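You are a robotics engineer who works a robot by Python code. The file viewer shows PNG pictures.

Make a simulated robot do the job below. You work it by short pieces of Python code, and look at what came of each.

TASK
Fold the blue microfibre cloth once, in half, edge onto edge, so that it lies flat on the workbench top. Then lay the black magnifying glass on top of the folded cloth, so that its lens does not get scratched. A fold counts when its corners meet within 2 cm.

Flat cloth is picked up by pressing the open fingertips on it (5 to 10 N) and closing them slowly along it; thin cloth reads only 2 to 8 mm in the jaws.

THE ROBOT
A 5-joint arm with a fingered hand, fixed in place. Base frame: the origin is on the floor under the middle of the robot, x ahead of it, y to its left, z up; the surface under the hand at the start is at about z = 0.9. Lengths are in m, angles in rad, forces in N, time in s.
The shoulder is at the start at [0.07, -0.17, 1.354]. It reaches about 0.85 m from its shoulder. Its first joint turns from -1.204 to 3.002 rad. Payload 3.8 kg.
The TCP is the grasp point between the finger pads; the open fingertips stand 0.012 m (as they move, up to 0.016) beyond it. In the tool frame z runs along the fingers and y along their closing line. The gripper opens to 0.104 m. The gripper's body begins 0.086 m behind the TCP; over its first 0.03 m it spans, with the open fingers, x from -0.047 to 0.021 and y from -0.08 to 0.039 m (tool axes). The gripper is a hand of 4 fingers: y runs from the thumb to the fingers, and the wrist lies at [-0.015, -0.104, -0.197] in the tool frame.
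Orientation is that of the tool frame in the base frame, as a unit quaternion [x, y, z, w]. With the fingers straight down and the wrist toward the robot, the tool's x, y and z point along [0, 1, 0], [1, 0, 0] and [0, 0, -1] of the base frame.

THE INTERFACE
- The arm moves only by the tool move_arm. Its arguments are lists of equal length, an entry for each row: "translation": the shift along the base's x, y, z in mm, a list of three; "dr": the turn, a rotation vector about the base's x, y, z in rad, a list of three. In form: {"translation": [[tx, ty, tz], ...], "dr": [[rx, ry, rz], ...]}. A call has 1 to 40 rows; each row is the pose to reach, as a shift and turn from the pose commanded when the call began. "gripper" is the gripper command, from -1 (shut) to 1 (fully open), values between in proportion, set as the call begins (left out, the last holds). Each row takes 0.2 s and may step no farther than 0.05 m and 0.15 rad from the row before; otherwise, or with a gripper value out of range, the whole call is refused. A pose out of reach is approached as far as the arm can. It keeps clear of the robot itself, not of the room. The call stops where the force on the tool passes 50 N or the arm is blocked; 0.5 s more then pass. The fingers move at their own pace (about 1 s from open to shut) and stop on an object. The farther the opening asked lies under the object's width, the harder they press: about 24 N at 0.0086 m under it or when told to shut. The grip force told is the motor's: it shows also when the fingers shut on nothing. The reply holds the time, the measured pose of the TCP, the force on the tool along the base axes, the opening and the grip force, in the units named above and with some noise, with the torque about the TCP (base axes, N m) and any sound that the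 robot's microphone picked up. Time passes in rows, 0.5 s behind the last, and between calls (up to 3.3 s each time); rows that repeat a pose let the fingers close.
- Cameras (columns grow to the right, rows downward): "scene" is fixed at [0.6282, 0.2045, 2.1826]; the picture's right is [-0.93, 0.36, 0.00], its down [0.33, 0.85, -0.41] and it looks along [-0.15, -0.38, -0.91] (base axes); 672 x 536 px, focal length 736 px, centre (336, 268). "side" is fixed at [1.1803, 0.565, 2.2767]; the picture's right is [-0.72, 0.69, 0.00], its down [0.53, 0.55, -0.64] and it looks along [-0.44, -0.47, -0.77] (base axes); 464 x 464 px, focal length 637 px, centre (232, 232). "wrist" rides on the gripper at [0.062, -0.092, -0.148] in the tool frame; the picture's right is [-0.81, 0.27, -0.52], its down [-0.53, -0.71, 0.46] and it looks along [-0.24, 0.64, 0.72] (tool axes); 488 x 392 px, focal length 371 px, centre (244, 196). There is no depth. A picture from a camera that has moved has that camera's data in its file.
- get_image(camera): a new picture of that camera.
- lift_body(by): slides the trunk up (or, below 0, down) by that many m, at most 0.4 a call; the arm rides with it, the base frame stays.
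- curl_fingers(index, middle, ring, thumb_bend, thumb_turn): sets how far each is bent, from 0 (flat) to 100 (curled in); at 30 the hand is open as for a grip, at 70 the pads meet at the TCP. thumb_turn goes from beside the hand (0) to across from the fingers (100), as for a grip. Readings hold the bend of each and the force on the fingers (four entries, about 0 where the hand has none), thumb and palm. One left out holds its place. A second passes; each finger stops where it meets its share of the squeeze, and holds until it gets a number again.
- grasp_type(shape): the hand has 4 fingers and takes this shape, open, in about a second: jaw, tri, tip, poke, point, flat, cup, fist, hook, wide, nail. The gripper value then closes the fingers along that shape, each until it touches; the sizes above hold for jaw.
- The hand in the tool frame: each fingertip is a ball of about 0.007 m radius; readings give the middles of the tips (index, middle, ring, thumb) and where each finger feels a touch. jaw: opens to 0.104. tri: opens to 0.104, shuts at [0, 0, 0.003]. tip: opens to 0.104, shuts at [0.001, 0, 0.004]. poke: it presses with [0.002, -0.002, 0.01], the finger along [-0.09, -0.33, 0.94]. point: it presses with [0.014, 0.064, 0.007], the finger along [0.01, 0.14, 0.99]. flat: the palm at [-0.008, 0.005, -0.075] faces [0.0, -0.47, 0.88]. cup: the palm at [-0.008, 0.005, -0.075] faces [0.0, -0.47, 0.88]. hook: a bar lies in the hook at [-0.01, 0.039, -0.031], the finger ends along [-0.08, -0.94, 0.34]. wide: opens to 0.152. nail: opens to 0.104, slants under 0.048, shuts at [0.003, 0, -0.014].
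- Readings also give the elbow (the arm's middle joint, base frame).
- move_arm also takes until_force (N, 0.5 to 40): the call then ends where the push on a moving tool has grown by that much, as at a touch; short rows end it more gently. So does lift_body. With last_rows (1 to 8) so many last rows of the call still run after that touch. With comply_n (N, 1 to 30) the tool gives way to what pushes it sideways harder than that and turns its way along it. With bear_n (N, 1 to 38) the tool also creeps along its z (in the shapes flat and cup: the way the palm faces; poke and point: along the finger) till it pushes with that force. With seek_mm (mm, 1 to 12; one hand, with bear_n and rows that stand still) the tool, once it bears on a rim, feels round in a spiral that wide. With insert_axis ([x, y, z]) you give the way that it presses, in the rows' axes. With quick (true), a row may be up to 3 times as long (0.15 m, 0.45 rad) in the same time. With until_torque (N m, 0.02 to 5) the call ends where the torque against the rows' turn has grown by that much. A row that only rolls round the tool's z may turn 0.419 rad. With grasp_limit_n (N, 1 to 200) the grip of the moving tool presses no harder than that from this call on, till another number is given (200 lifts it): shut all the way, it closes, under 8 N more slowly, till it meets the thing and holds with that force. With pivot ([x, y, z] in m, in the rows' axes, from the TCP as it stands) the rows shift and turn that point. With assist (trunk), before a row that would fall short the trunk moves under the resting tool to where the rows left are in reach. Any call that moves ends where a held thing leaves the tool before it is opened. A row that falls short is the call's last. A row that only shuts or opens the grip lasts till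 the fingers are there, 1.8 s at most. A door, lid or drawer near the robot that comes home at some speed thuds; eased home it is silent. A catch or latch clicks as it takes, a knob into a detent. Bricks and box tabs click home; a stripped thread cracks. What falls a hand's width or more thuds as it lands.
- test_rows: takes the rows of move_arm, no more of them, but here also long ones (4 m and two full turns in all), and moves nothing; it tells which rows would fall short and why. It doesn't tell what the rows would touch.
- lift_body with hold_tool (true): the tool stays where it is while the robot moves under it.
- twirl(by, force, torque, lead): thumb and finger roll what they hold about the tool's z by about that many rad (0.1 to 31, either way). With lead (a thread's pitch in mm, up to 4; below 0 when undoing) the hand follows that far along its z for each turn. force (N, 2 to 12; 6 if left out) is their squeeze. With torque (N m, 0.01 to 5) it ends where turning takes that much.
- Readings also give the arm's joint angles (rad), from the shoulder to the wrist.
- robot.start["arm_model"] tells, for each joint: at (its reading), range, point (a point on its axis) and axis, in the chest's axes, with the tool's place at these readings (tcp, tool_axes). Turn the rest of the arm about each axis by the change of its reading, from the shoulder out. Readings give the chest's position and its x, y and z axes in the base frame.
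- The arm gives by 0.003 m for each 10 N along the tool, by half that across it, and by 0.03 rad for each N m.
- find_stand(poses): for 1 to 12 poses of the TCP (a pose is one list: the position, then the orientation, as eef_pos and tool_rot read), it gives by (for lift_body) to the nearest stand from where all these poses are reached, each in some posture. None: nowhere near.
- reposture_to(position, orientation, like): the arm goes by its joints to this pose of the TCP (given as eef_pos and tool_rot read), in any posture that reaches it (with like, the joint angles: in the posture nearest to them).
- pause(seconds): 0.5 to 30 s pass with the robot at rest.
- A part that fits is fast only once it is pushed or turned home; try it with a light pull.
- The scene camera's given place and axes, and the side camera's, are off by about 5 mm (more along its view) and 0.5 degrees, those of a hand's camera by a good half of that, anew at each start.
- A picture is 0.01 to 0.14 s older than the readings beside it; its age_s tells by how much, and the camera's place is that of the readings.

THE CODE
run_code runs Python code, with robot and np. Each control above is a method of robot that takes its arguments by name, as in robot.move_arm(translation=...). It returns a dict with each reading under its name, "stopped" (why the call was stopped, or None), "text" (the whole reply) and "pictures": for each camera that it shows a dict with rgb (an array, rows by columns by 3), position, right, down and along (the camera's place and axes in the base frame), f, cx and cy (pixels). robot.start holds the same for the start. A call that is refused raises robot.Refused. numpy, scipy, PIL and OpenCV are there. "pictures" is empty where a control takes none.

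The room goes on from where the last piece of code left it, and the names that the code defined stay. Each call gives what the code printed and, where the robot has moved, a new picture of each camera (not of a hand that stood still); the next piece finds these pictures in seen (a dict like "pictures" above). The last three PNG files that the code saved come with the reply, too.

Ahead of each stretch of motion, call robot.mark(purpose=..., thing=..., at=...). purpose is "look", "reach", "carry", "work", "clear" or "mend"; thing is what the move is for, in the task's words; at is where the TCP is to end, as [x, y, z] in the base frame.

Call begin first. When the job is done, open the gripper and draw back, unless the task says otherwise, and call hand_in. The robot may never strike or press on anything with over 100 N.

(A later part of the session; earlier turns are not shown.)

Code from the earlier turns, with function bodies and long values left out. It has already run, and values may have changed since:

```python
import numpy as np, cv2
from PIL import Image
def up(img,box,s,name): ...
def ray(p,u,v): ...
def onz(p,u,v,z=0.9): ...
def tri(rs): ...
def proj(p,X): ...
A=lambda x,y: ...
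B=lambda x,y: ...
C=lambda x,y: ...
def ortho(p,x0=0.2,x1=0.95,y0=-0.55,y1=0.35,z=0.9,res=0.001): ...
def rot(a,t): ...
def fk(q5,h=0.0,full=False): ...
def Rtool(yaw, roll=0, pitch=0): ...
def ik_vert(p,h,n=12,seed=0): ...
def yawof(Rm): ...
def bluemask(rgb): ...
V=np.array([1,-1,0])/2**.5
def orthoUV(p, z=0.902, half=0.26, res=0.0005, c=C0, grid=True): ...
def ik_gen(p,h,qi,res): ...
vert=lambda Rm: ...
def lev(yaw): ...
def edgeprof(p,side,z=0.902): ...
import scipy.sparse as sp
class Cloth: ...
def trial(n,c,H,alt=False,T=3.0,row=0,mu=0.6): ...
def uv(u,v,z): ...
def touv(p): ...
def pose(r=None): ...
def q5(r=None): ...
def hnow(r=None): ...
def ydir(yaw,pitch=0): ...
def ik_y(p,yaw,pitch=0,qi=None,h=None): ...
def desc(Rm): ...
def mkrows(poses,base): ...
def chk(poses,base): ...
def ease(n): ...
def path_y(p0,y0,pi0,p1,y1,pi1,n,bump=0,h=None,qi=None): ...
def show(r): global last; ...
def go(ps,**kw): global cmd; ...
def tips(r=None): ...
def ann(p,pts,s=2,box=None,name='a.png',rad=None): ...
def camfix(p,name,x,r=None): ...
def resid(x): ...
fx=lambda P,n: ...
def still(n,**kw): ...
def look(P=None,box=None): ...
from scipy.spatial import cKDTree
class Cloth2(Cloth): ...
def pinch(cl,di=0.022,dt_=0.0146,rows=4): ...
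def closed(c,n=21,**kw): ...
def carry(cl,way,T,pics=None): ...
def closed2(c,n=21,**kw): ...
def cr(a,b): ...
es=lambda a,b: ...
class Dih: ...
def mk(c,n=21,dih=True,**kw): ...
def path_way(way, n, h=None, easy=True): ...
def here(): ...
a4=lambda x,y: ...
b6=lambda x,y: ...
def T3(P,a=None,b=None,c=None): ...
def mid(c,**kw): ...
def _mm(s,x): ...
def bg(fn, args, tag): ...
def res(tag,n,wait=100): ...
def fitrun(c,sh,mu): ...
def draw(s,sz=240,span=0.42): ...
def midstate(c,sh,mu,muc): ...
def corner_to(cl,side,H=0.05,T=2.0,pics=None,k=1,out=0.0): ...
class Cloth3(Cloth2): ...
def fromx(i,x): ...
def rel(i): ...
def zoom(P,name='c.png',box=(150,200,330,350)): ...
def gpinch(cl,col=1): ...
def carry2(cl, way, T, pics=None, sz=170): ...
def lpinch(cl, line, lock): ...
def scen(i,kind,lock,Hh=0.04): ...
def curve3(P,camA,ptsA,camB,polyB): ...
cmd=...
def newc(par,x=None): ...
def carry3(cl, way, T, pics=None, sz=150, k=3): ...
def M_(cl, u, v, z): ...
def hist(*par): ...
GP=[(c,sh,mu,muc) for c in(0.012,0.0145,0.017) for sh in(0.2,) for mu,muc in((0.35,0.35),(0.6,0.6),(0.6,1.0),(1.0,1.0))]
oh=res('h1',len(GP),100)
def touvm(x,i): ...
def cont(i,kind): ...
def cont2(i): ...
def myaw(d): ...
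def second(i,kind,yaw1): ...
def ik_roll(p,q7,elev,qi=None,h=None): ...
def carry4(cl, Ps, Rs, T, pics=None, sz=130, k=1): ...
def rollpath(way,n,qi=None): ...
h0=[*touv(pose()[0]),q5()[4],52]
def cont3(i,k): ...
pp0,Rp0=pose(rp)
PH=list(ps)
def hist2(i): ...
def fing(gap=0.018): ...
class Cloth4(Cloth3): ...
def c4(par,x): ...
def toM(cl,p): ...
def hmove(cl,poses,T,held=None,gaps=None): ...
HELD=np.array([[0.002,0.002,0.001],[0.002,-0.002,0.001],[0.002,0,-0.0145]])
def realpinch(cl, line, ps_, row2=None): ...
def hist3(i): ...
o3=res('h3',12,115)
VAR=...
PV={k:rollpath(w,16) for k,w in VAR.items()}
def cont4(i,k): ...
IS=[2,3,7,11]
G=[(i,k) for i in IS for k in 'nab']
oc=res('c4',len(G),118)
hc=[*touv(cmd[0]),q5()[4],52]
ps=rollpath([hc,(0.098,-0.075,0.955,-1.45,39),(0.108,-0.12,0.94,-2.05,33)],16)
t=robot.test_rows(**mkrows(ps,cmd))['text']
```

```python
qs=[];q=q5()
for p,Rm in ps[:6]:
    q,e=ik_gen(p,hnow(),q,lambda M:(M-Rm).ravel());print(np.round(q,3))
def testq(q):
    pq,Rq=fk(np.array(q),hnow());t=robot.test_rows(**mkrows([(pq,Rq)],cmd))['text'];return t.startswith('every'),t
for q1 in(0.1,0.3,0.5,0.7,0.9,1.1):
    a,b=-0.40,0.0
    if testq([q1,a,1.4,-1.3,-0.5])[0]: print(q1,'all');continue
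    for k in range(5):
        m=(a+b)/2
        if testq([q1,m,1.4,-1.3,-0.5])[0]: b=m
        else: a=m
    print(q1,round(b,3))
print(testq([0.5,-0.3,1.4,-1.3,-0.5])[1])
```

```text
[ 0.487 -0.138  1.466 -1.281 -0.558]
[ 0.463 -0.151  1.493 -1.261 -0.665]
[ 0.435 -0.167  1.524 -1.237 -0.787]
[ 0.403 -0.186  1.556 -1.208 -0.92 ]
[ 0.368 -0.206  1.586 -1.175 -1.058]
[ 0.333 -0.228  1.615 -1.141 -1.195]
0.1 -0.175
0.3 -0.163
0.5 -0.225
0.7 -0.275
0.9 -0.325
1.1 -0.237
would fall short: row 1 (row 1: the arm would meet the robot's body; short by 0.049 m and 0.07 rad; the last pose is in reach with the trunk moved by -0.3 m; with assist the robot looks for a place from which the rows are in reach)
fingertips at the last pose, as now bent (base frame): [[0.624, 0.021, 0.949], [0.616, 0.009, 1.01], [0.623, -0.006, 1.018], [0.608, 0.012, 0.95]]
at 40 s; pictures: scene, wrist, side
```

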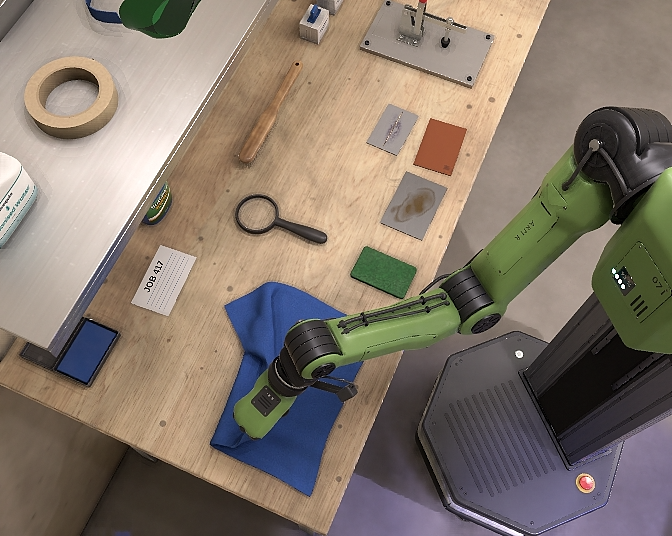

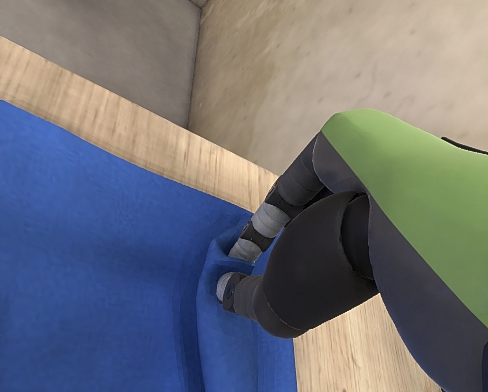

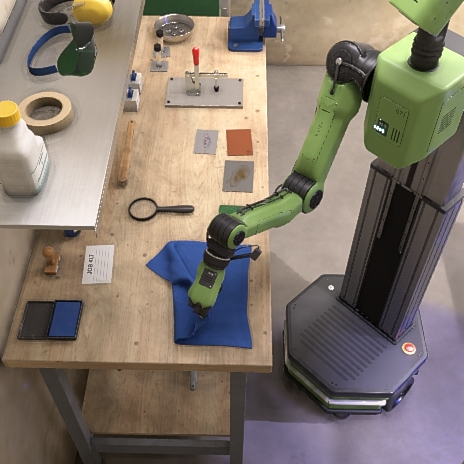

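```python
q2lim=lambda q1:np.interp(q1,[0.1,0.3,0.37,0.5,0.7,0.9],[-0.175,-0.163,-0.19,-0.225,-0.275,-0.325])
for h in(-0.15,0,0.07,0.13):
    for elev in(45,53,65,78):
        o_=[]
        for q7 in(0.3,-0.5,-1.3,-2.0):
            q,Rm,e=ik_roll(uv(0.108,-0.12,0.93),q7,elev,h=h);o_.append('%5.2f/%5.2f m%6.3f%s'%(q[0],q[1],q[1]-q2lim(q[0]),'!' if e>1e-3 else ' '))
        print(h,elev,' | '.join(o_))
```

```text
-0.15 45  0.47/-0.26 m-0.041  |  0.51/-0.31 m-0.079  |  0.48/-0.36 m-0.143  |  0.41/-0.40 m-0.195 
-0.15 53  0.56/-0.24 m-0.001  |  0.60/-0.29 m-0.039  |  0.58/-0.34 m-0.098  |  0.51/-0.37 m-0.143 
-0.15 65  0.71/-0.23 m 0.050  |  0.75/-0.27 m 0.014  |  0.72/-0.32 m-0.041  |  0.66/-0.34 m-0.078 
-0.15 78  0.86/-0.22 m 0.099  |  0.92/-0.26 m 0.063  |  0.84/-0.31 m 0.002! |  0.72/-0.33 m-0.054!
0 45  0.26/-0.23 m-0.062  |  0.29/-0.27 m-0.109  |  0.27/-0.32 m-0.158  |  0.21/-0.35 m-0.184 
0 53  0.36/-0.21 m-0.030  |  0.39/-0.26 m-0.061  |  0.37/-0.30 m-0.116  |  0.30/-0.33 m-0.167 
0 65  0.51/-0.20 m 0.028  |  0.55/-0.24 m-0.002  |  0.53/-0.28 m-0.052  |  0.46/-0.30 m-0.090 
0 78  0.71/-0.19 m 0.089  |  0.77/-0.23 m 0.064  |  0.76/-0.27 m 0.023  |  0.72/-0.28 m-0.000 
0.07 45  0.24/-0.21 m-0.039  |  0.27/-0.25 m-0.083  |  0.24/-0.29 m-0.127  |  0.19/-0.32 m-0.148 
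0.07 53  0.33/-0.20 m-0.023  |  0.36/-0.24 m-0.050  |  0.33/-0.28 m-0.104  |  0.27/-0.30 m-0.137 
0.07 65  0.48/-0.18 m 0.036  |  0.53/-0.22 m 0.010  |  0.49/-0.26 m-0.038  |  0.42/-0.28 m-0.076 
0.07 78  0.71/-0.18 m 0.102  |  0.78/-0.21 m 0.083  |  0.75/-0.25 m 0.040  |  0.68/-0.26 m 0.009 
0.13 45  0.26/-0.19 m-0.021  |  0.28/-0.23 m-0.061  |  0.26/-0.27 m-0.101  |  0.21/-0.29 m-0.117 
0.13 53  0.34/-0.18 m 0.001  |  0.38/-0.22 m-0.025  |  0.35/-0.26 m-0.074  |  0.29/-0.27 m-0.111 
0.13 65  0.51/-0.17 m 0.057  |  0.55/-0.21 m 0.033  |  0.51/-0.24 m-0.013  |  0.44/-0.26 m-0.051 
0.13 78  0.82/-0.16 m 0.141  |  0.93/-0.20 m 0.121! |  0.90/-0.24 m 0.087  |  0.72/-0.25 m 0.033
at 40 s; pictures: none, as the robot has not moved
```

```python
def broad2(s):
    if not hasattr(s,'c0'): s.G=None;s.c0=s.x0[s.T].mean(1)
    old=(s.key,s.sl,s.sg) if s.G is not None else None
    X=s.x[s.T];cen=X.mean(1);h=s.l.min()
    pr=cKDTree(s.x).sparse_distance_matrix(cKDTree(cen),h*0.95,output_type='ndarray');i,j=pr['i'],pr['j']
    d=s.x0[i]-s.c0[j];k=es(d,d)>(h*1.25)**2;i,j=i[k],j[k];s.G=None
    if len(i)==0:return
    a=X[j,0];e1=X[j,1]-a;e2=X[j,2]-a;d=s.x[i]-a;n=cr(e1,e2);n2=es(n,n)+1e-20
    b1=es(cr(d,e2),n)/n2;b2=es(cr(e1,d),n)/n2;n/=np.sqrt(n2)[:,None];ds=es(d,n)
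    k=(b1>-.12)&(b2>-.12)&(b1+b2<1.12)&(abs(ds)<s.th+0.003)
    if not k.any():return
    i,j,b1,b2,n,ds=i[k],j[k],b1[k],b2[k],n[k],ds[k];m=len(i);s.sg=np.sign(ds);s.key=i*10000+j;s.sl=np.zeros((m,3))
    if old is not None:
        _,a_,b_=np.intersect1d(s.key,old[0],return_indices=True);s.sl[a_]=old[1][b_];s.sg[a_]=old[2][b_]
    s.N=n*s.sg[:,None]
    s.G=sp.csr_matrix((np.c_[np.ones(m),b1+b2-1,-b1,-b2].ravel(),np.c_[i,s.T[j]].ravel(),np.arange(0,4*m+1,4)),(m,s.n**2));s.Gt=s.G.T.tocsr()
Cloth3.broad=broad2
import inspect
HELD=np.array([[0.002,0.002,0.001],[0.002,-0.002,0.001],[0.002,0,-0.0145]]);HELD[:,0]+=0.003   # real hold is nearer the edge than the model's row
def hist4(i):
    cl=c4(GP[i],oh[i][1])
    realpinch(cl,[41-k for k in range(5)],(pp0,Rp0));hmove(cl,[(pp0,Rp0)]+PH,1.5,HELD);hmove(cl,[PH[-1]]*2,0.3,HELD);return cl.x.copy(),cl.ids,cl.X0
IS=[3,5,7,11];pr=bg(hist4,[(i,) for i in IS],'h4');o4=dict(zip(IS,res('h4',4)))
VAR={'p':[h0,(0.098,-0.075,0.95,-0.9,70),(0.108,-0.115,0.93,-1.3,78)],
     'z':[h0,(0.098,-0.075,0.95,-0.1,60),(0.108,-0.115,0.93,0.3,62)],
     'm':[h0,(0.098,-0.075,0.95,0.5,60),(0.108,-0.115,0.93,1.1,62)],
     'mm':[h0,(0.098,-0.075,0.95,1.0,66),(0.108,-0.115,0.93,1.9,72)]}
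PV={k:rollpath(w,18) for k,w in VAR.items()}
for k in PV: print(k,desc(PV[k][-1][1]))
def cont4(i,k):
    x,ids,X0=o4[i];cl=c4(GP[i],x);cl.X0=X0;cl.ids=ids;r=[]
    hmove(cl,[PH[-1]]+PV[k],1.6,HELD);e=PV[k][-1];hmove(cl,[e,e],0.2,HELD);r.append(cl.draw(170))
    hmove(cl,[e,e,(e[0]-0.01*V+[0,0,0.05],e[1])],0.8,None,[0.018,0.045,0.05]);cl.step(0.6);r.append(cl.draw(170));return np.hstack(r),cl.err(),cl.x.copy()
G=[(i,k) for i in IS for k in PV]
pr=bg(cont4,G,'c5');oc=res('c5',len(G),80)
```

```text
p yaw 83.2 pitch -25.2 roll -2.4
z yaw -6.5 pitch -13.8 roll 17.6
m yaw -43.1 pitch -29.4 roll 32.4
mm yaw -93.6 pitch -50.3 roll 16.9
at 40 s; pictures: none, as the robot has not moved
```

```python
oc=res('c5',len(G),110)
for i in IS: x=o4[i][0];s=x[20::21];print(GP[i],touvm(x,0),touvm(x,20+21*np.argmin(s[:,0])))
for g,x in zip(G,oc): print(GP[g[0]],g[1],x and x[1],x and touvm(x[2],0),x and touvm(x[2],20))
Image.fromarray(np.vstack([np.hstack([newc(GP[0],o4[IS[i]][0]).draw(170)]+[q[0] for q in oc[i*4:i*4+4]]) for i in range(4)])).save('a.png')
```

```text
(0.012, 0.2, 1.0, 1.0) [-0.081  0.11   0.   ] [0.156 0.011 0.016]
(0.0145, 0.2, 0.6, 0.6) [-0.09   0.095  0.   ] [0.159 0.015 0.014]
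(0.0145, 0.2, 1.0, 1.0) [-0.1    0.079  0.   ] [0.159 0.014 0.015]
(0.017, 0.2, 1.0, 1.0) [-0.09   0.113  0.   ] [0.158 0.001 0.014]
(0.012, 0.2, 1.0, 1.0) p [0.205 0.041] [-0.099  0.042  0.   ] [ 0.14 -0.12  0.01]
(0.012, 0.2, 1.0, 1.0) z [0.168 0.086] [-0.106  0.005  0.   ] [ 0.097 -0.097  0.011]
(0.012, 0.2, 1.0, 1.0) m [0.169 0.083] [-0.102  0.003  0.018] [ 0.097 -0.101  0.01 ]
(0.012, 0.2, 1.0, 1.0) mm [0.184 0.078] [-0.098  0.018  0.011] [ 0.095 -0.111  0.003]
(0.0145, 0.2, 0.6, 0.6) p [0.174 0.08 ] [-0.127  0.017  0.   ] [ 0.103 -0.098  0.009]
(0.0145, 0.2, 0.6, 0.6) z [0.123 0.037] [-0.13  -0.035  0.007] [ 0.164 -0.117  0.   ]
(0.0145, 0.2, 0.6, 0.6) m [0.122 0.04 ] [-0.13  -0.035  0.007] [ 0.167 -0.115  0.   ]
(0.0145, 0.2, 0.6, 0.6) mm [0.107 0.042] [-0.133 -0.05   0.007] [ 0.172 -0.115  0.002]
(0.0145, 0.2, 1.0, 1.0) p [0.184 0.035] [-0.109  0.023  0.002] [ 0.147 -0.122  0.005]
(0.0145, 0.2, 1.0, 1.0) z [0.164 0.041] [-0.117  0.004  0.014] [ 0.156 -0.113  0.006]
(0.0145, 0.2, 1.0, 1.0) m [0.146 0.041] [-0.123 -0.014  0.017] [ 0.16  -0.113  0.006]
(0.0145, 0.2, 1.0, 1.0) mm [0.156 0.036] [-0.129 -0.001  0.009] [ 0.154 -0.118  0.006]
(0.017, 0.2, 1.0, 1.0) p [0.209 0.078] [-0.107  0.048  0.   ] [ 0.117 -0.093  0.021]
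(0.017, 0.2, 1.0, 1.0) z [0.205 0.013] [-0.101  0.042  0.   ] [ 0.155 -0.142  0.003]
(0.017, 0.2, 1.0, 1.0) m [0.206 0.016] [-0.099  0.042  0.   ] [ 0.144 -0.157  0.   ]
(0.017, 0.2, 1.0, 1.0) mm [0.19  0.008] [-0.102  0.027  0.   ] [ 0.161 -0.147  0.003]
at 40 s; pictures: a.png
```

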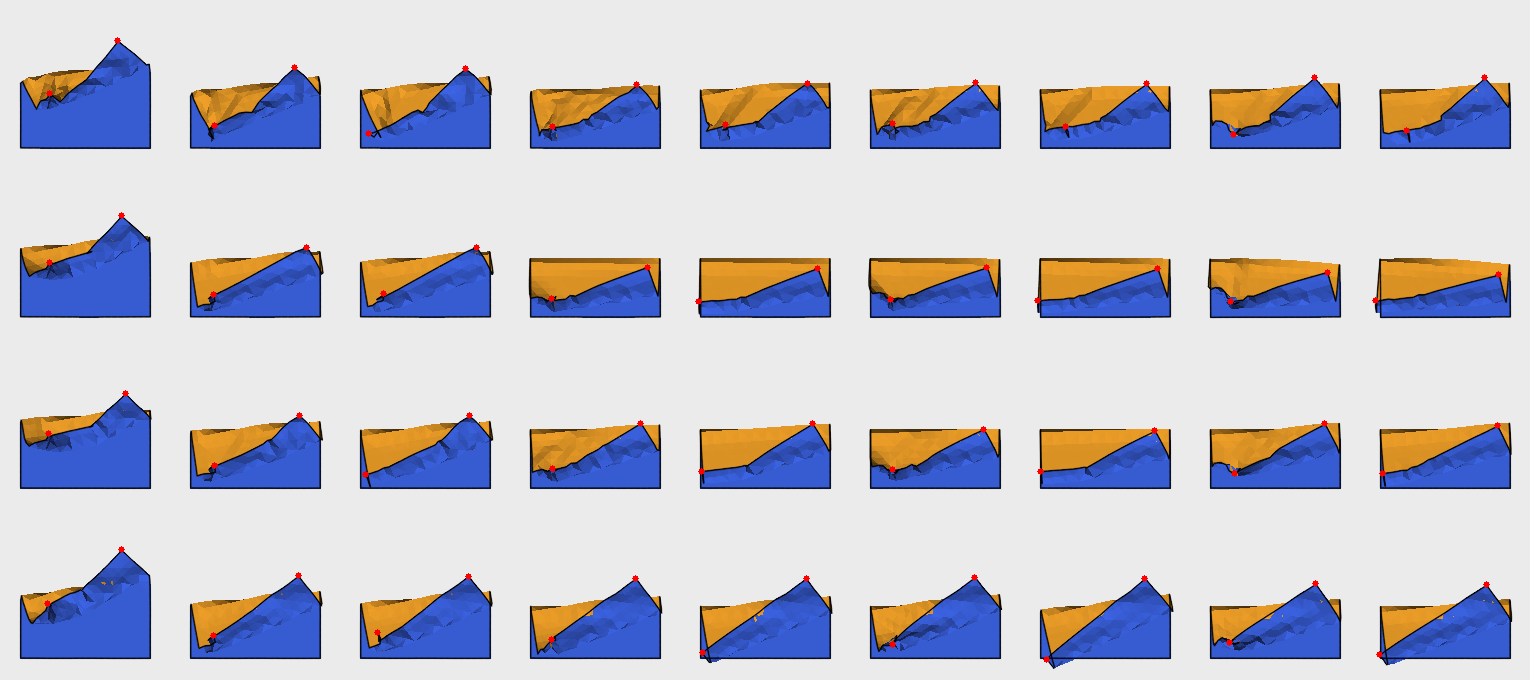

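```python
xz={i:oc[G.index((i,'z'))][2] for i in IS}
def chain(cl,pts,T,lean,gap=0.004,wide=None):
    # one finger: tip path pts (model xyz of the tip centre), 'lean' = unit vector from the tip up the finger
    pts=np.array(pts,float);d=np.r_[0,np.cumsum(np.linalg.norm(np.diff(pts,axis=0),axis=1))];d/=d[-1]
    offs=np.array([np.array(lean)*0.008*k for k in range(5)]);offs=np.vstack([offs,offs+([0,0,1.] if wide is None else wide)])
    cl.step(T,lambda t:(np.array([np.interp(t,d,pts[:,k]) for k in range(3)])+offs,None))
def Mv(cl,u,v,z): return np.array([cl.x[-11,0]-(v+0.154),u,z])
def sweep(i,kind):
    cl=c4(GP[i],xz[i]);r=[cl.draw(150)];zt=0.003+0.0085+0.003
    if kind=='diag':   # into the ear from behind its long edge, out over the front right corner
        P_=[Mv(cl,0.0,-0.03,0.05),Mv(cl,-0.01,-0.03,zt),Mv(cl,-0.07,-0.085,zt),Mv(cl,-0.15,-0.165,zt),Mv(cl,-0.17,-0.18,0.05)]
    if kind=='fwd':
        P_=[Mv(cl,-0.02,-0.005,0.05),Mv(cl,-0.02,-0.01,zt+0.005),Mv(cl,-0.03,-0.09,zt),Mv(cl,-0.04,-0.18,zt),Mv(cl,-0.04,-0.19,0.05)]
    if kind=='plough':
        P_=[Mv(cl,0.13,-0.08,0.05),Mv(cl,0.13,-0.09,zt),Mv(cl,0.11,-0.15,zt),Mv(cl,0.0,-0.145,zt),Mv(cl,-0.17,-0.145,zt),Mv(cl,-0.18,-0.15,0.05)]
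    lean=[-0.35,0.35,0.87]
    chain(cl,P_[:3],1.2,lean);r.append(cl.draw(150));chain(cl,P_[2:],1.3 if kind!='plough' else 2.5,lean);cl.step(0.7);r.append(cl.draw(150));return np.hstack(r),cl.err(),cl.x.copy()
G2=[(i,k) for i in IS for k in('diag','fwd','plough')]
pr=bg(sweep,G2,'w1');ow=res('w1',len(G2),118)
for g,x in zip(G2,ow): print(GP[g[0]],g[1],x and x[1])
if all(ow): Image.fromarray(np.vstack([np.hstack([q[0] for q in ow[i*3:i*3+3]]) for i in range(4)])).save('a.png')
```

```text
(0.012, 0.2, 1.0, 1.0) diag [0.161 0.086]
(0.012, 0.2, 1.0, 1.0) fwd [0.163 0.086]
(0.012, 0.2, 1.0, 1.0) plough [0.167 0.123]
(0.0145, 0.2, 0.6, 0.6) diag [0.066 0.038]
(0.0145, 0.2, 0.6, 0.6) fwd [0.032 0.038]
(0.0145, 0.2, 0.6, 0.6) plough [0.123 0.038]
(0.0145, 0.2, 1.0, 1.0) diag [0.098 0.04 ]
(0.0145, 0.2, 1.0, 1.0) fwd [0.137 0.04 ]
(0.0145, 0.2, 1.0, 1.0) plough [0.164 0.042]
(0.017, 0.2, 1.0, 1.0) diag [0.183 0.015]
(0.017, 0.2, 1.0, 1.0) fwd [0.203 0.012]
(0.017, 0.2, 1.0, 1.0) plough [0.205 0.012]
at 40 s; pictures: a.png
```

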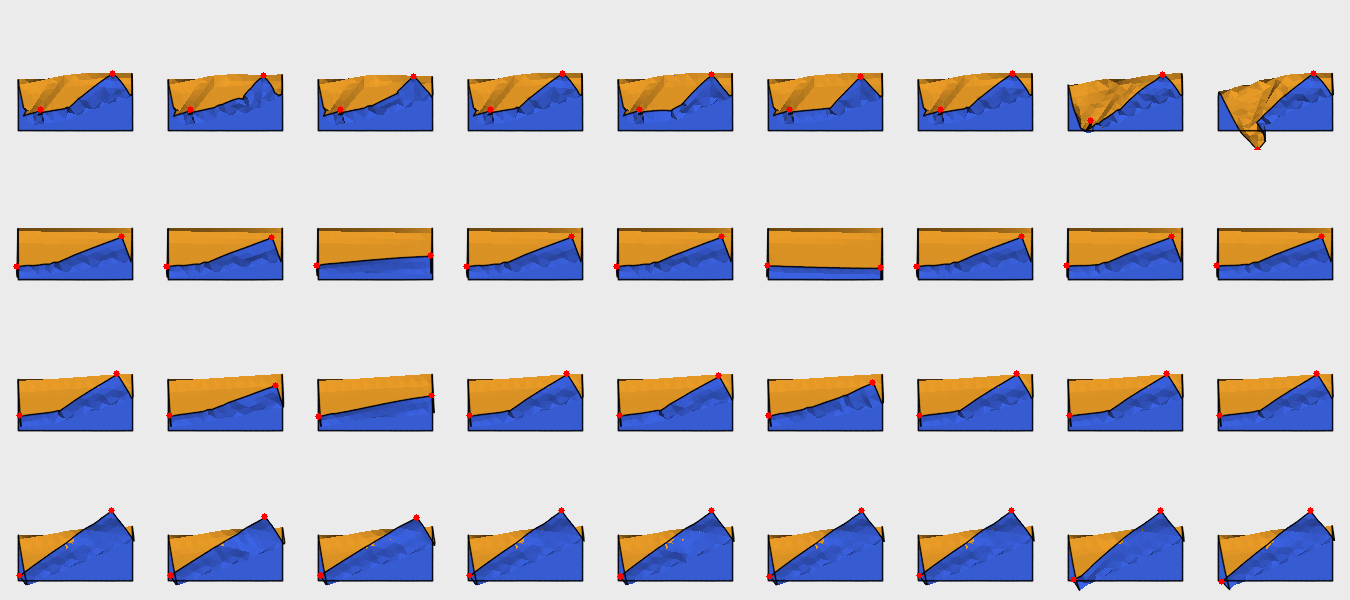

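```python
ps=rollpath([hc,(0.098,-0.068,0.948,-0.36,58),(0.108,-0.102,0.93,-0.25,63)],7)
print(desc(ps[-1][1]),chk(ps,cmd));t=robot.test_rows(**mkrows(ps,cmd))['text'];print(t)
if t.startswith('every'): r=go(ps);print(r['joint angles'])
```

```text
yaw 19.8 pitch -10.2 roll 3.7 (np.float64(0.01310561294703022), 0.05652110868068612)
every row is in reach
fingertips at the last pose, as now bent (base frame): [[0.61, -0.028, 0.924], [0.614, -0.04, 0.985], [0.619, -0.057, 0.992], [0.593, -0.034, 0.928]]
t 41.4 stop None uvz [ 0.1073 -0.1016  0.9296] yaw 19.8 pitch -10.5 roll 3.8 F [-0.2, -0.8, 0.7] T [-0.01, -0.02, 0.03] w 0.0109 ff 7.2 [0.0, 0.1, 0.0, 0.1, 0.1, 0.0] bend [70.0, 100.0, 100.0, 67.0, 100.0]
  tips uvz [[0.1154, -0.0987, 0.9255], [0.1086, -0.0882, 0.9864], [0.1005, -0.072, 0.9924], [0.1, -0.1064, 0.9293]]
[0.552, -0.204, 0.0, 1.309, 0.0, -1.435, -0.25]
at 41 s; pictures: scene, wrist, side
```

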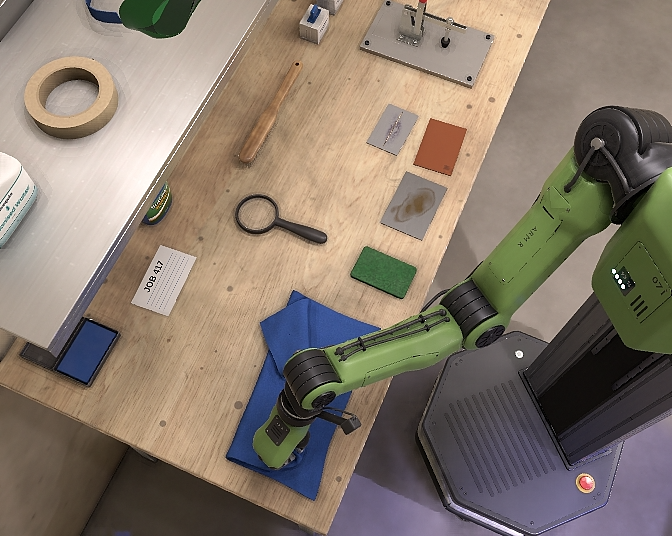

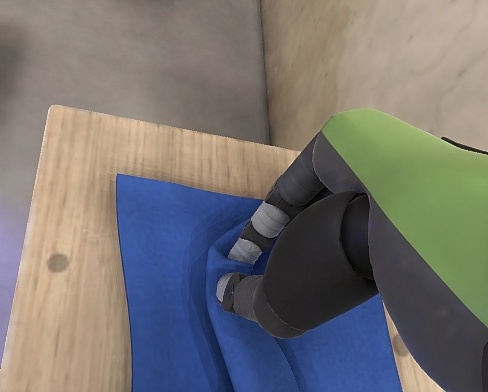

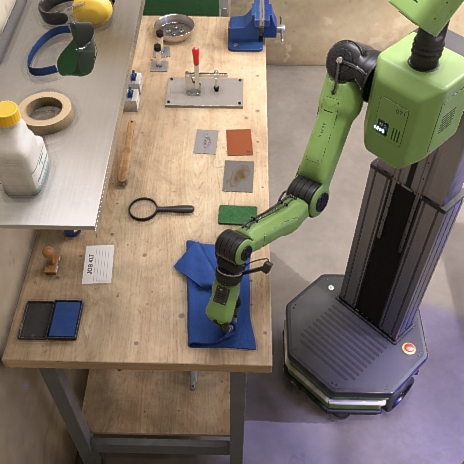

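```python
P12=dict(seen);look()
def orth2(P,name='c.png',z=0.906):
    a=orthoUV(fx(P,'scene'),z,0.21,0.0006);b=orthoUV(fx(P,'side'),z,0.21,0.0006);Image.fromarray(np.hstack([a,b])).save(name)
orth2(P12)
```

```text
at 41 s; pictures: a.png, b.png, c.png
```

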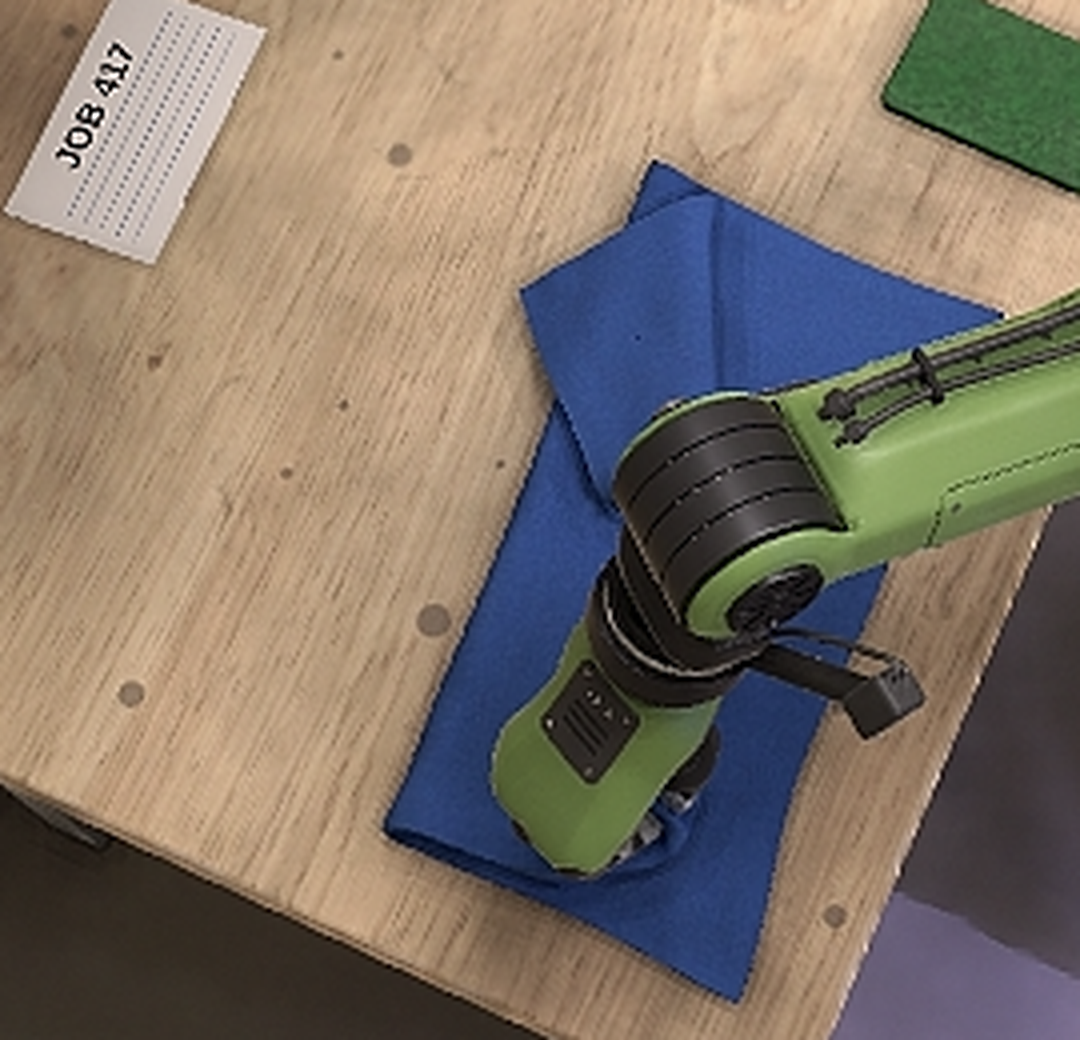

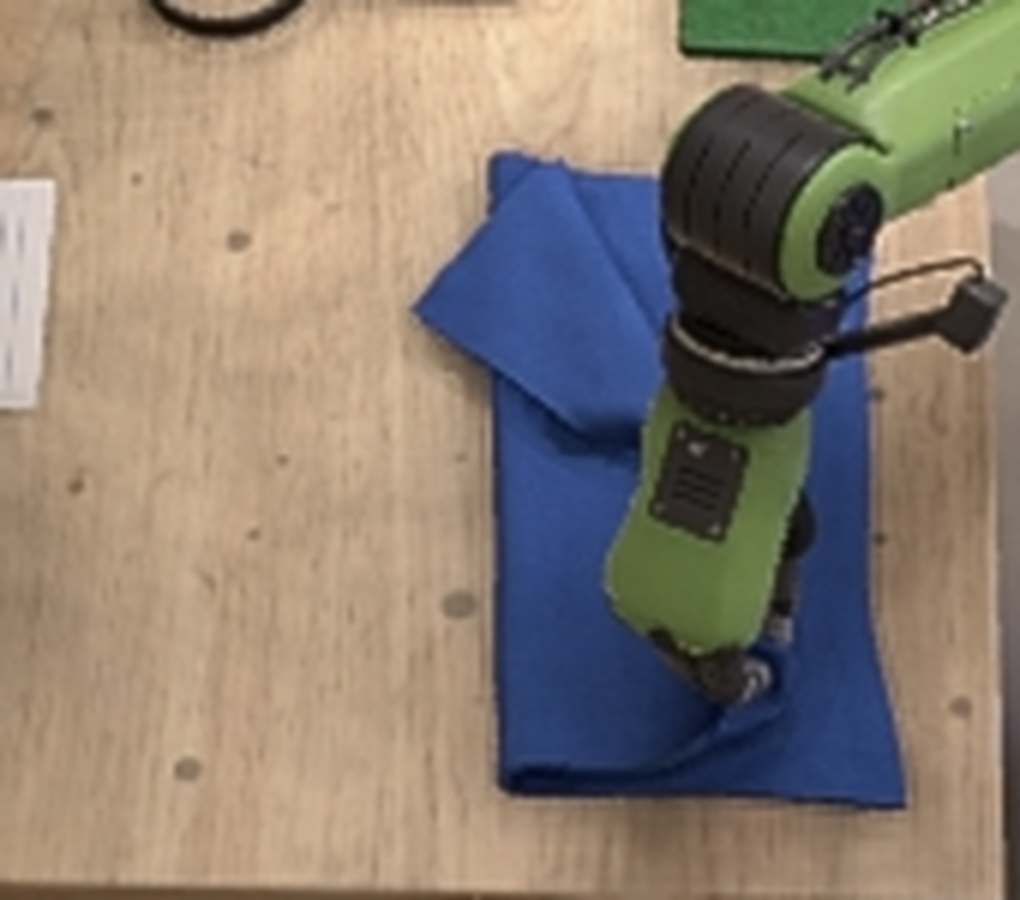

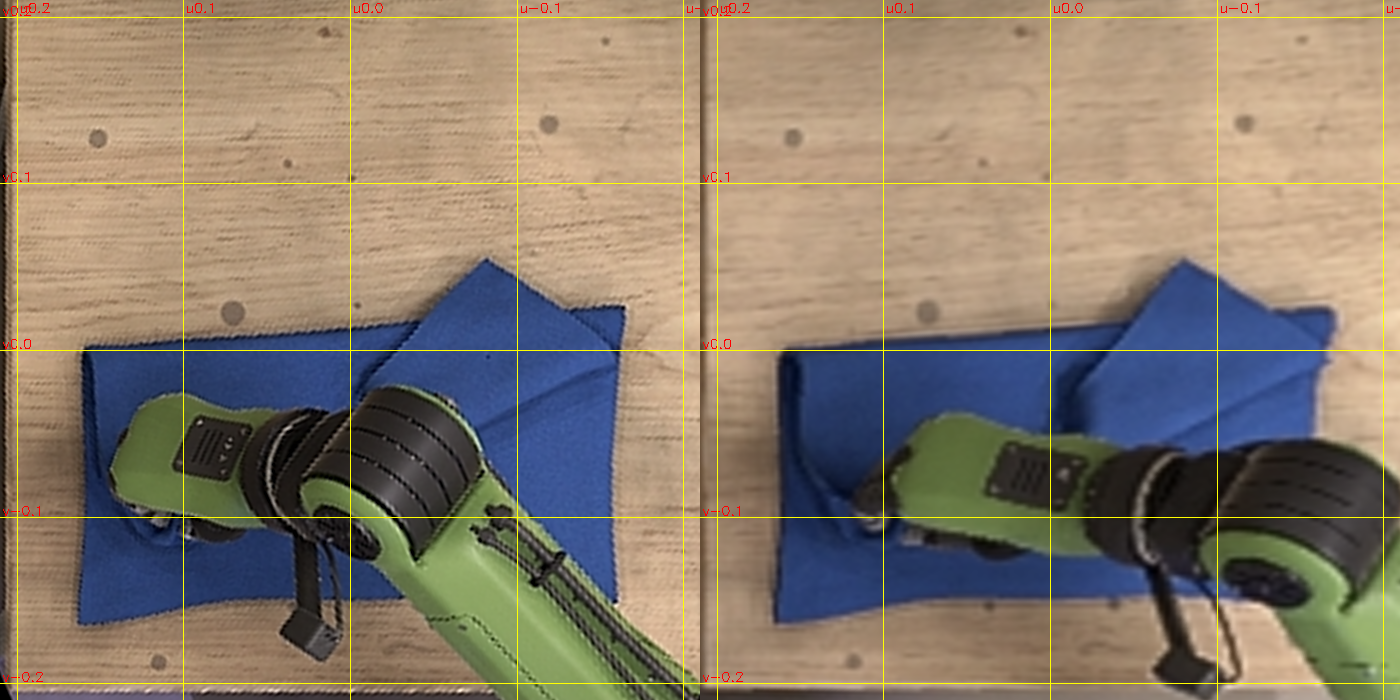

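```python
hc=[*touv(cmd[0]),-0.25,63]
ps=rollpath([hc,(0.110,-0.1125,0.926,-0.22,64)],2)
r=go(ps)
robot.mark(purpose='reach',thing='blue microfibre cloth (right corner)',at=uv(-0.103,0.018,0.915).tolist())
h1=here()
ps=[cmd]*2+path_way([h1,(0.107,-0.112,0.955,h1[3],h1[4]),(0.05,-0.07,0.985,12,-5),(-0.06,-0.005,0.98,6,-1),(-0.1,0.016,0.958,6,-2)],12)
print(desc(ps[-1][1]),chk(ps,cmd));t=robot.test_rows(**mkrows(ps,cmd))['text'];print(t)
if t.startswith('every'): r=go(ps,gripper=-0.1)
```

```text
t 42.3 stop None uvz [ 0.1094 -0.1121  0.926 ] yaw 19.1 pitch -11.7 roll 5.4 F [0.8, -0.4, 0.9] T [0.01, -0.02, -0.01] w 0.0109 ff 7.1 [0.0, 0.0, 0.1, 0.0, 0.0, 0.0] bend [70.0, 100.0, 100.0, 67.0, 100.0]
  tips uvz [[0.1175, -0.1092, 0.9218], [0.1109, -0.0968, 0.9823], [0.1026, -0.0805, 0.9879], [0.1022, -0.117, 0.926]]
yaw 6.0 pitch -2.0 roll -17.8 (np.float64(0.031402714880776894), 0.08100917580452471)
every row is in reach
fingertips at the last pose, as now bent (base frame): [[0.548, -0.261, 0.953], [0.537, -0.252, 1.014], [0.537, -0.266, 1.026], [0.53, -0.263, 0.955]]
t 46.7 stop None uvz [-0.1006  0.0164  0.9547] yaw 5.8 pitch -2.3 roll -17.6 F [0.5, -0.4, -0.1] T [-0.01, -0.01, 0.02] w 0.0485 ff 0.1 [0.0, 0.0, 0.0, 0.1, 0.1, 0.0] bend [51.0, 93.0, 95.0, 52.0, 100.0]
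  tips uvz [[-0.0777, 0.0368, 0.9496], [-0.0971, 0.0094, 1.0032], [-0.1086, 0.019, 1.0149], [-0.1266, -0.0028, 0.9529]]
at 47 s; pictures: scene, wrist, side
```

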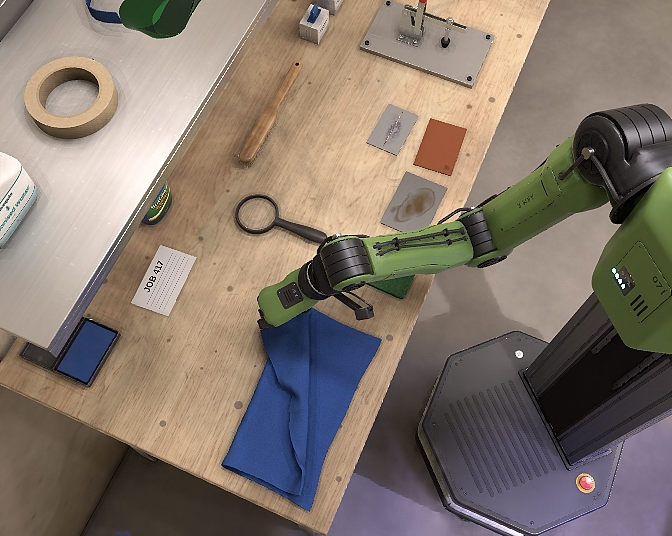

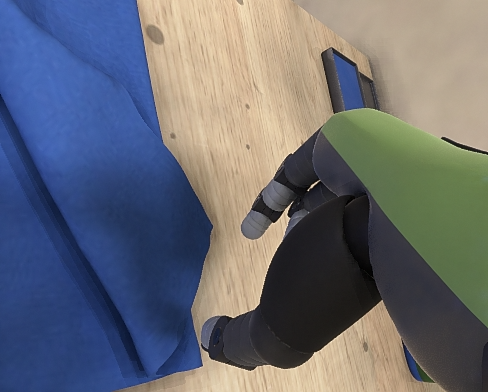

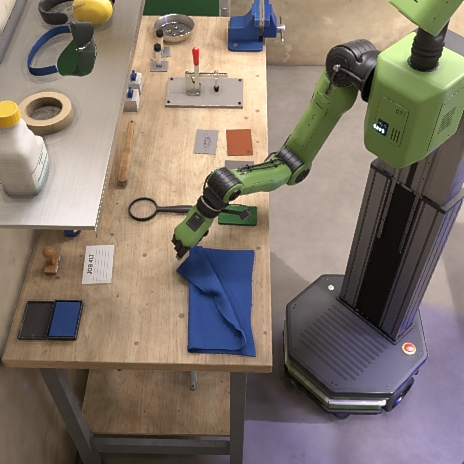

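```python
P13=dict(seen);look()
```

```text
at 47 s; pictures: a.png, b.png, c.png
```

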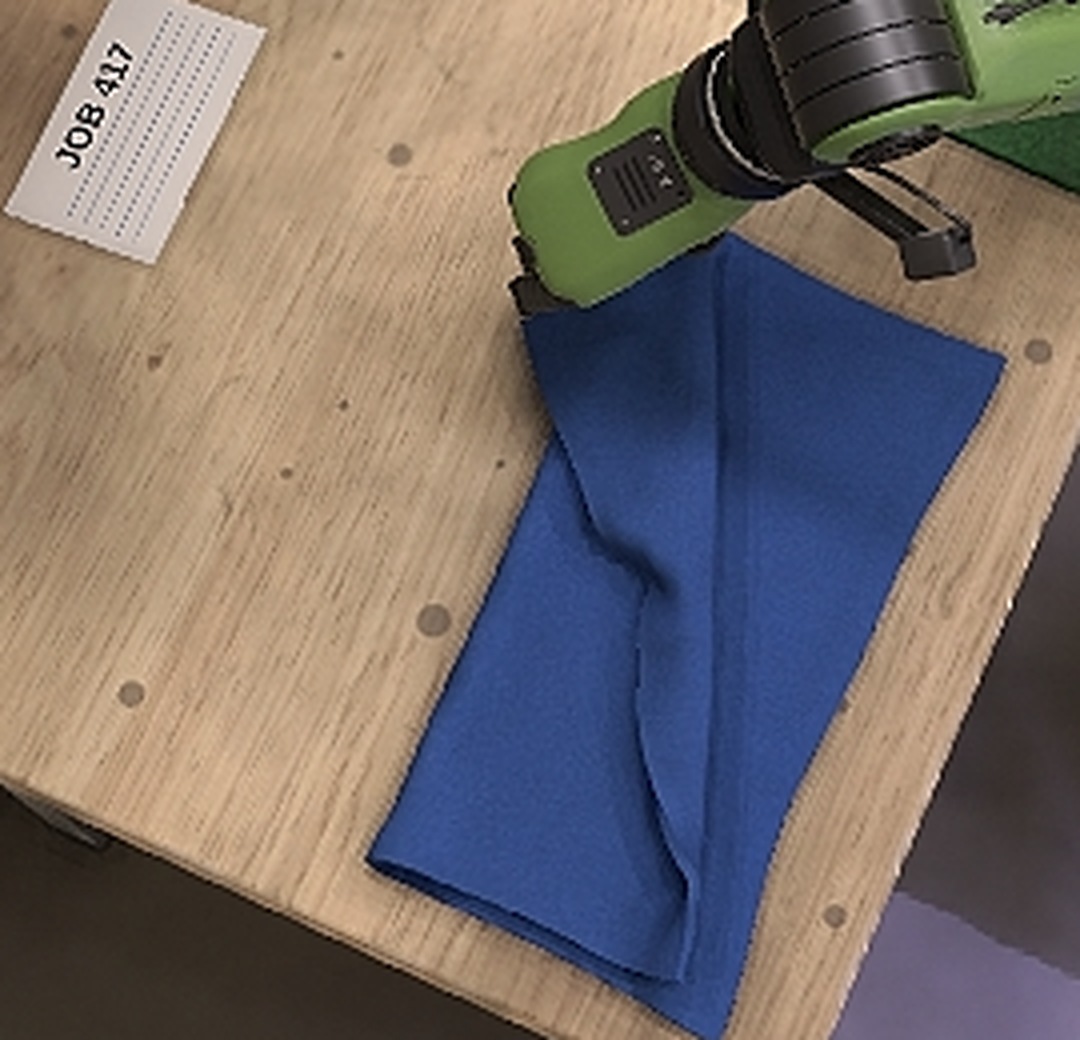

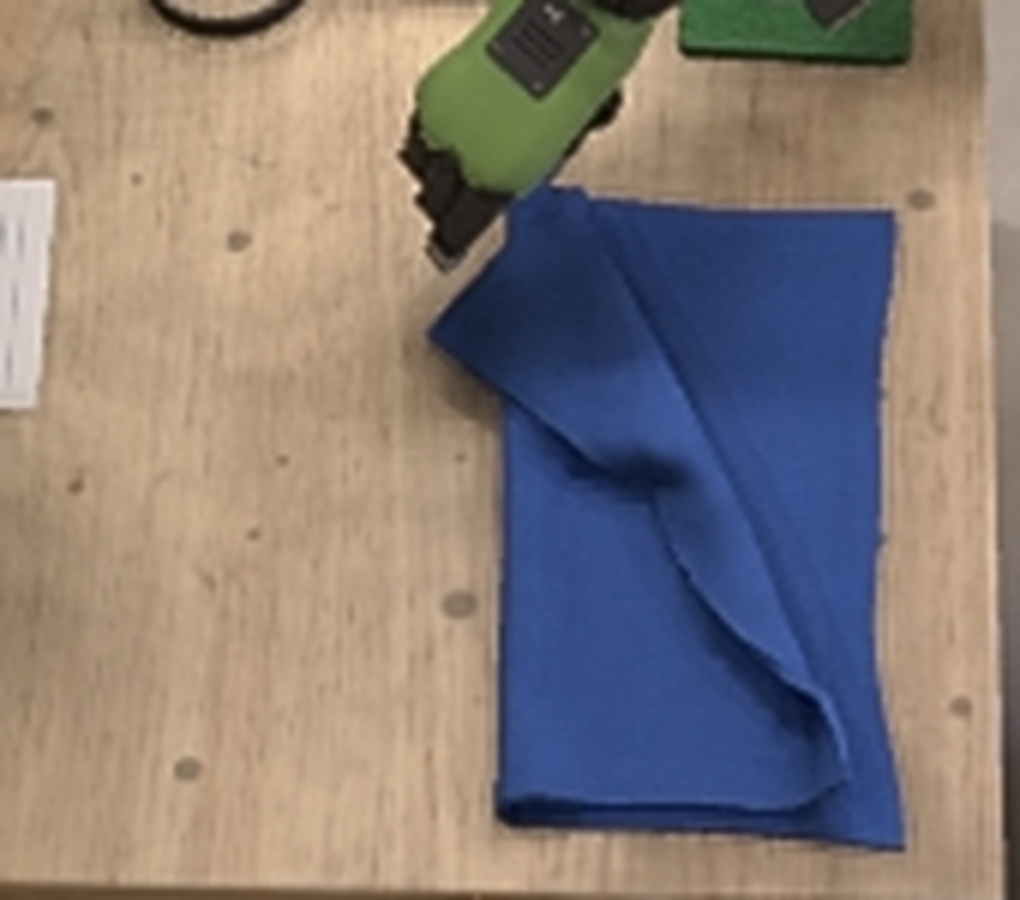

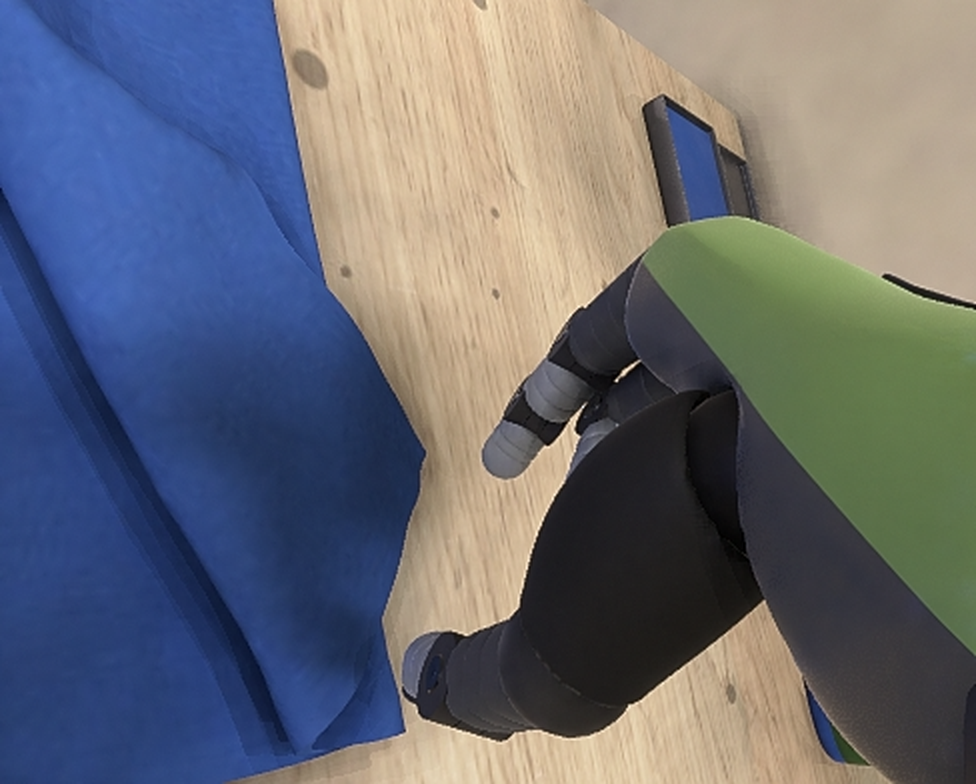

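```python
orth2(P13,'a.png')
print('R',T3(P13,(522,319),(427,335),(426,456)))
print('N',T3(P13,(1006,359),(894,211)))
print('L',T3(P13,(722,1043),(904,850)))
print('F',T3(P13,(682,981),(848,776)))
print('fold left',T3(P13,(365,859),(497,815)))
print('edge pt',T3(P13,(690,882),(822,695)), 'kink',T3(P13,(648,590),(652,500)))
w=fx(P13,'wrist')
for z in(0.905,0.91):print('fold right',touv(onz(w,*C(404,733),z)),'side edge x fold',touv(onz(w,*C(382,617),z)),'FR edge x fold',touv(onz(w,*C(326,287),z)))
Image.fromarray(orthoUV(w,0.908,0.1,0.00025,c=uv(-0.08,0.0,0.9))).save('b.png')
ann(fx(P13,'side'),[],12,(170,240,265,365),'c.png')
```

```text
R (array([-0.0692,  0.0482,  0.9036]), [0.0011, 0.0013, 0.0005])
N (array([-0.1405, -0.1601,  0.9062]), [0.0004, 0.0004])
L (array([ 0.1791, -0.1638,  0.8963]), [0.0005, 0.0005])
F (array([ 0.1667, -0.141 ,  0.9326]), [0.001, 0.001])
fold left (array([0.1735, 0.0015, 0.9091]), [0.0011, 0.0011])
edge pt (array([ 0.1303, -0.129 ,  0.934 ]), [0.0003, 0.0003]) kink (array([ 0.0212, -0.0568,  0.9089]), [0.0009, 0.0009])
fold right [-0.149   0.0245  0.905 ] side edge x fold [-0.1163  0.0215  0.905 ] FR edge x fold [-0.0154  0.015   0.905 ]
fold right [-0.1476  0.0204  0.91  ] side edge x fold [-0.1158  0.0175  0.91  ] FR edge x fold [-0.0178  0.0112  0.91  ]
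at 47 s; pictures: a.png, b.png, c.png
```

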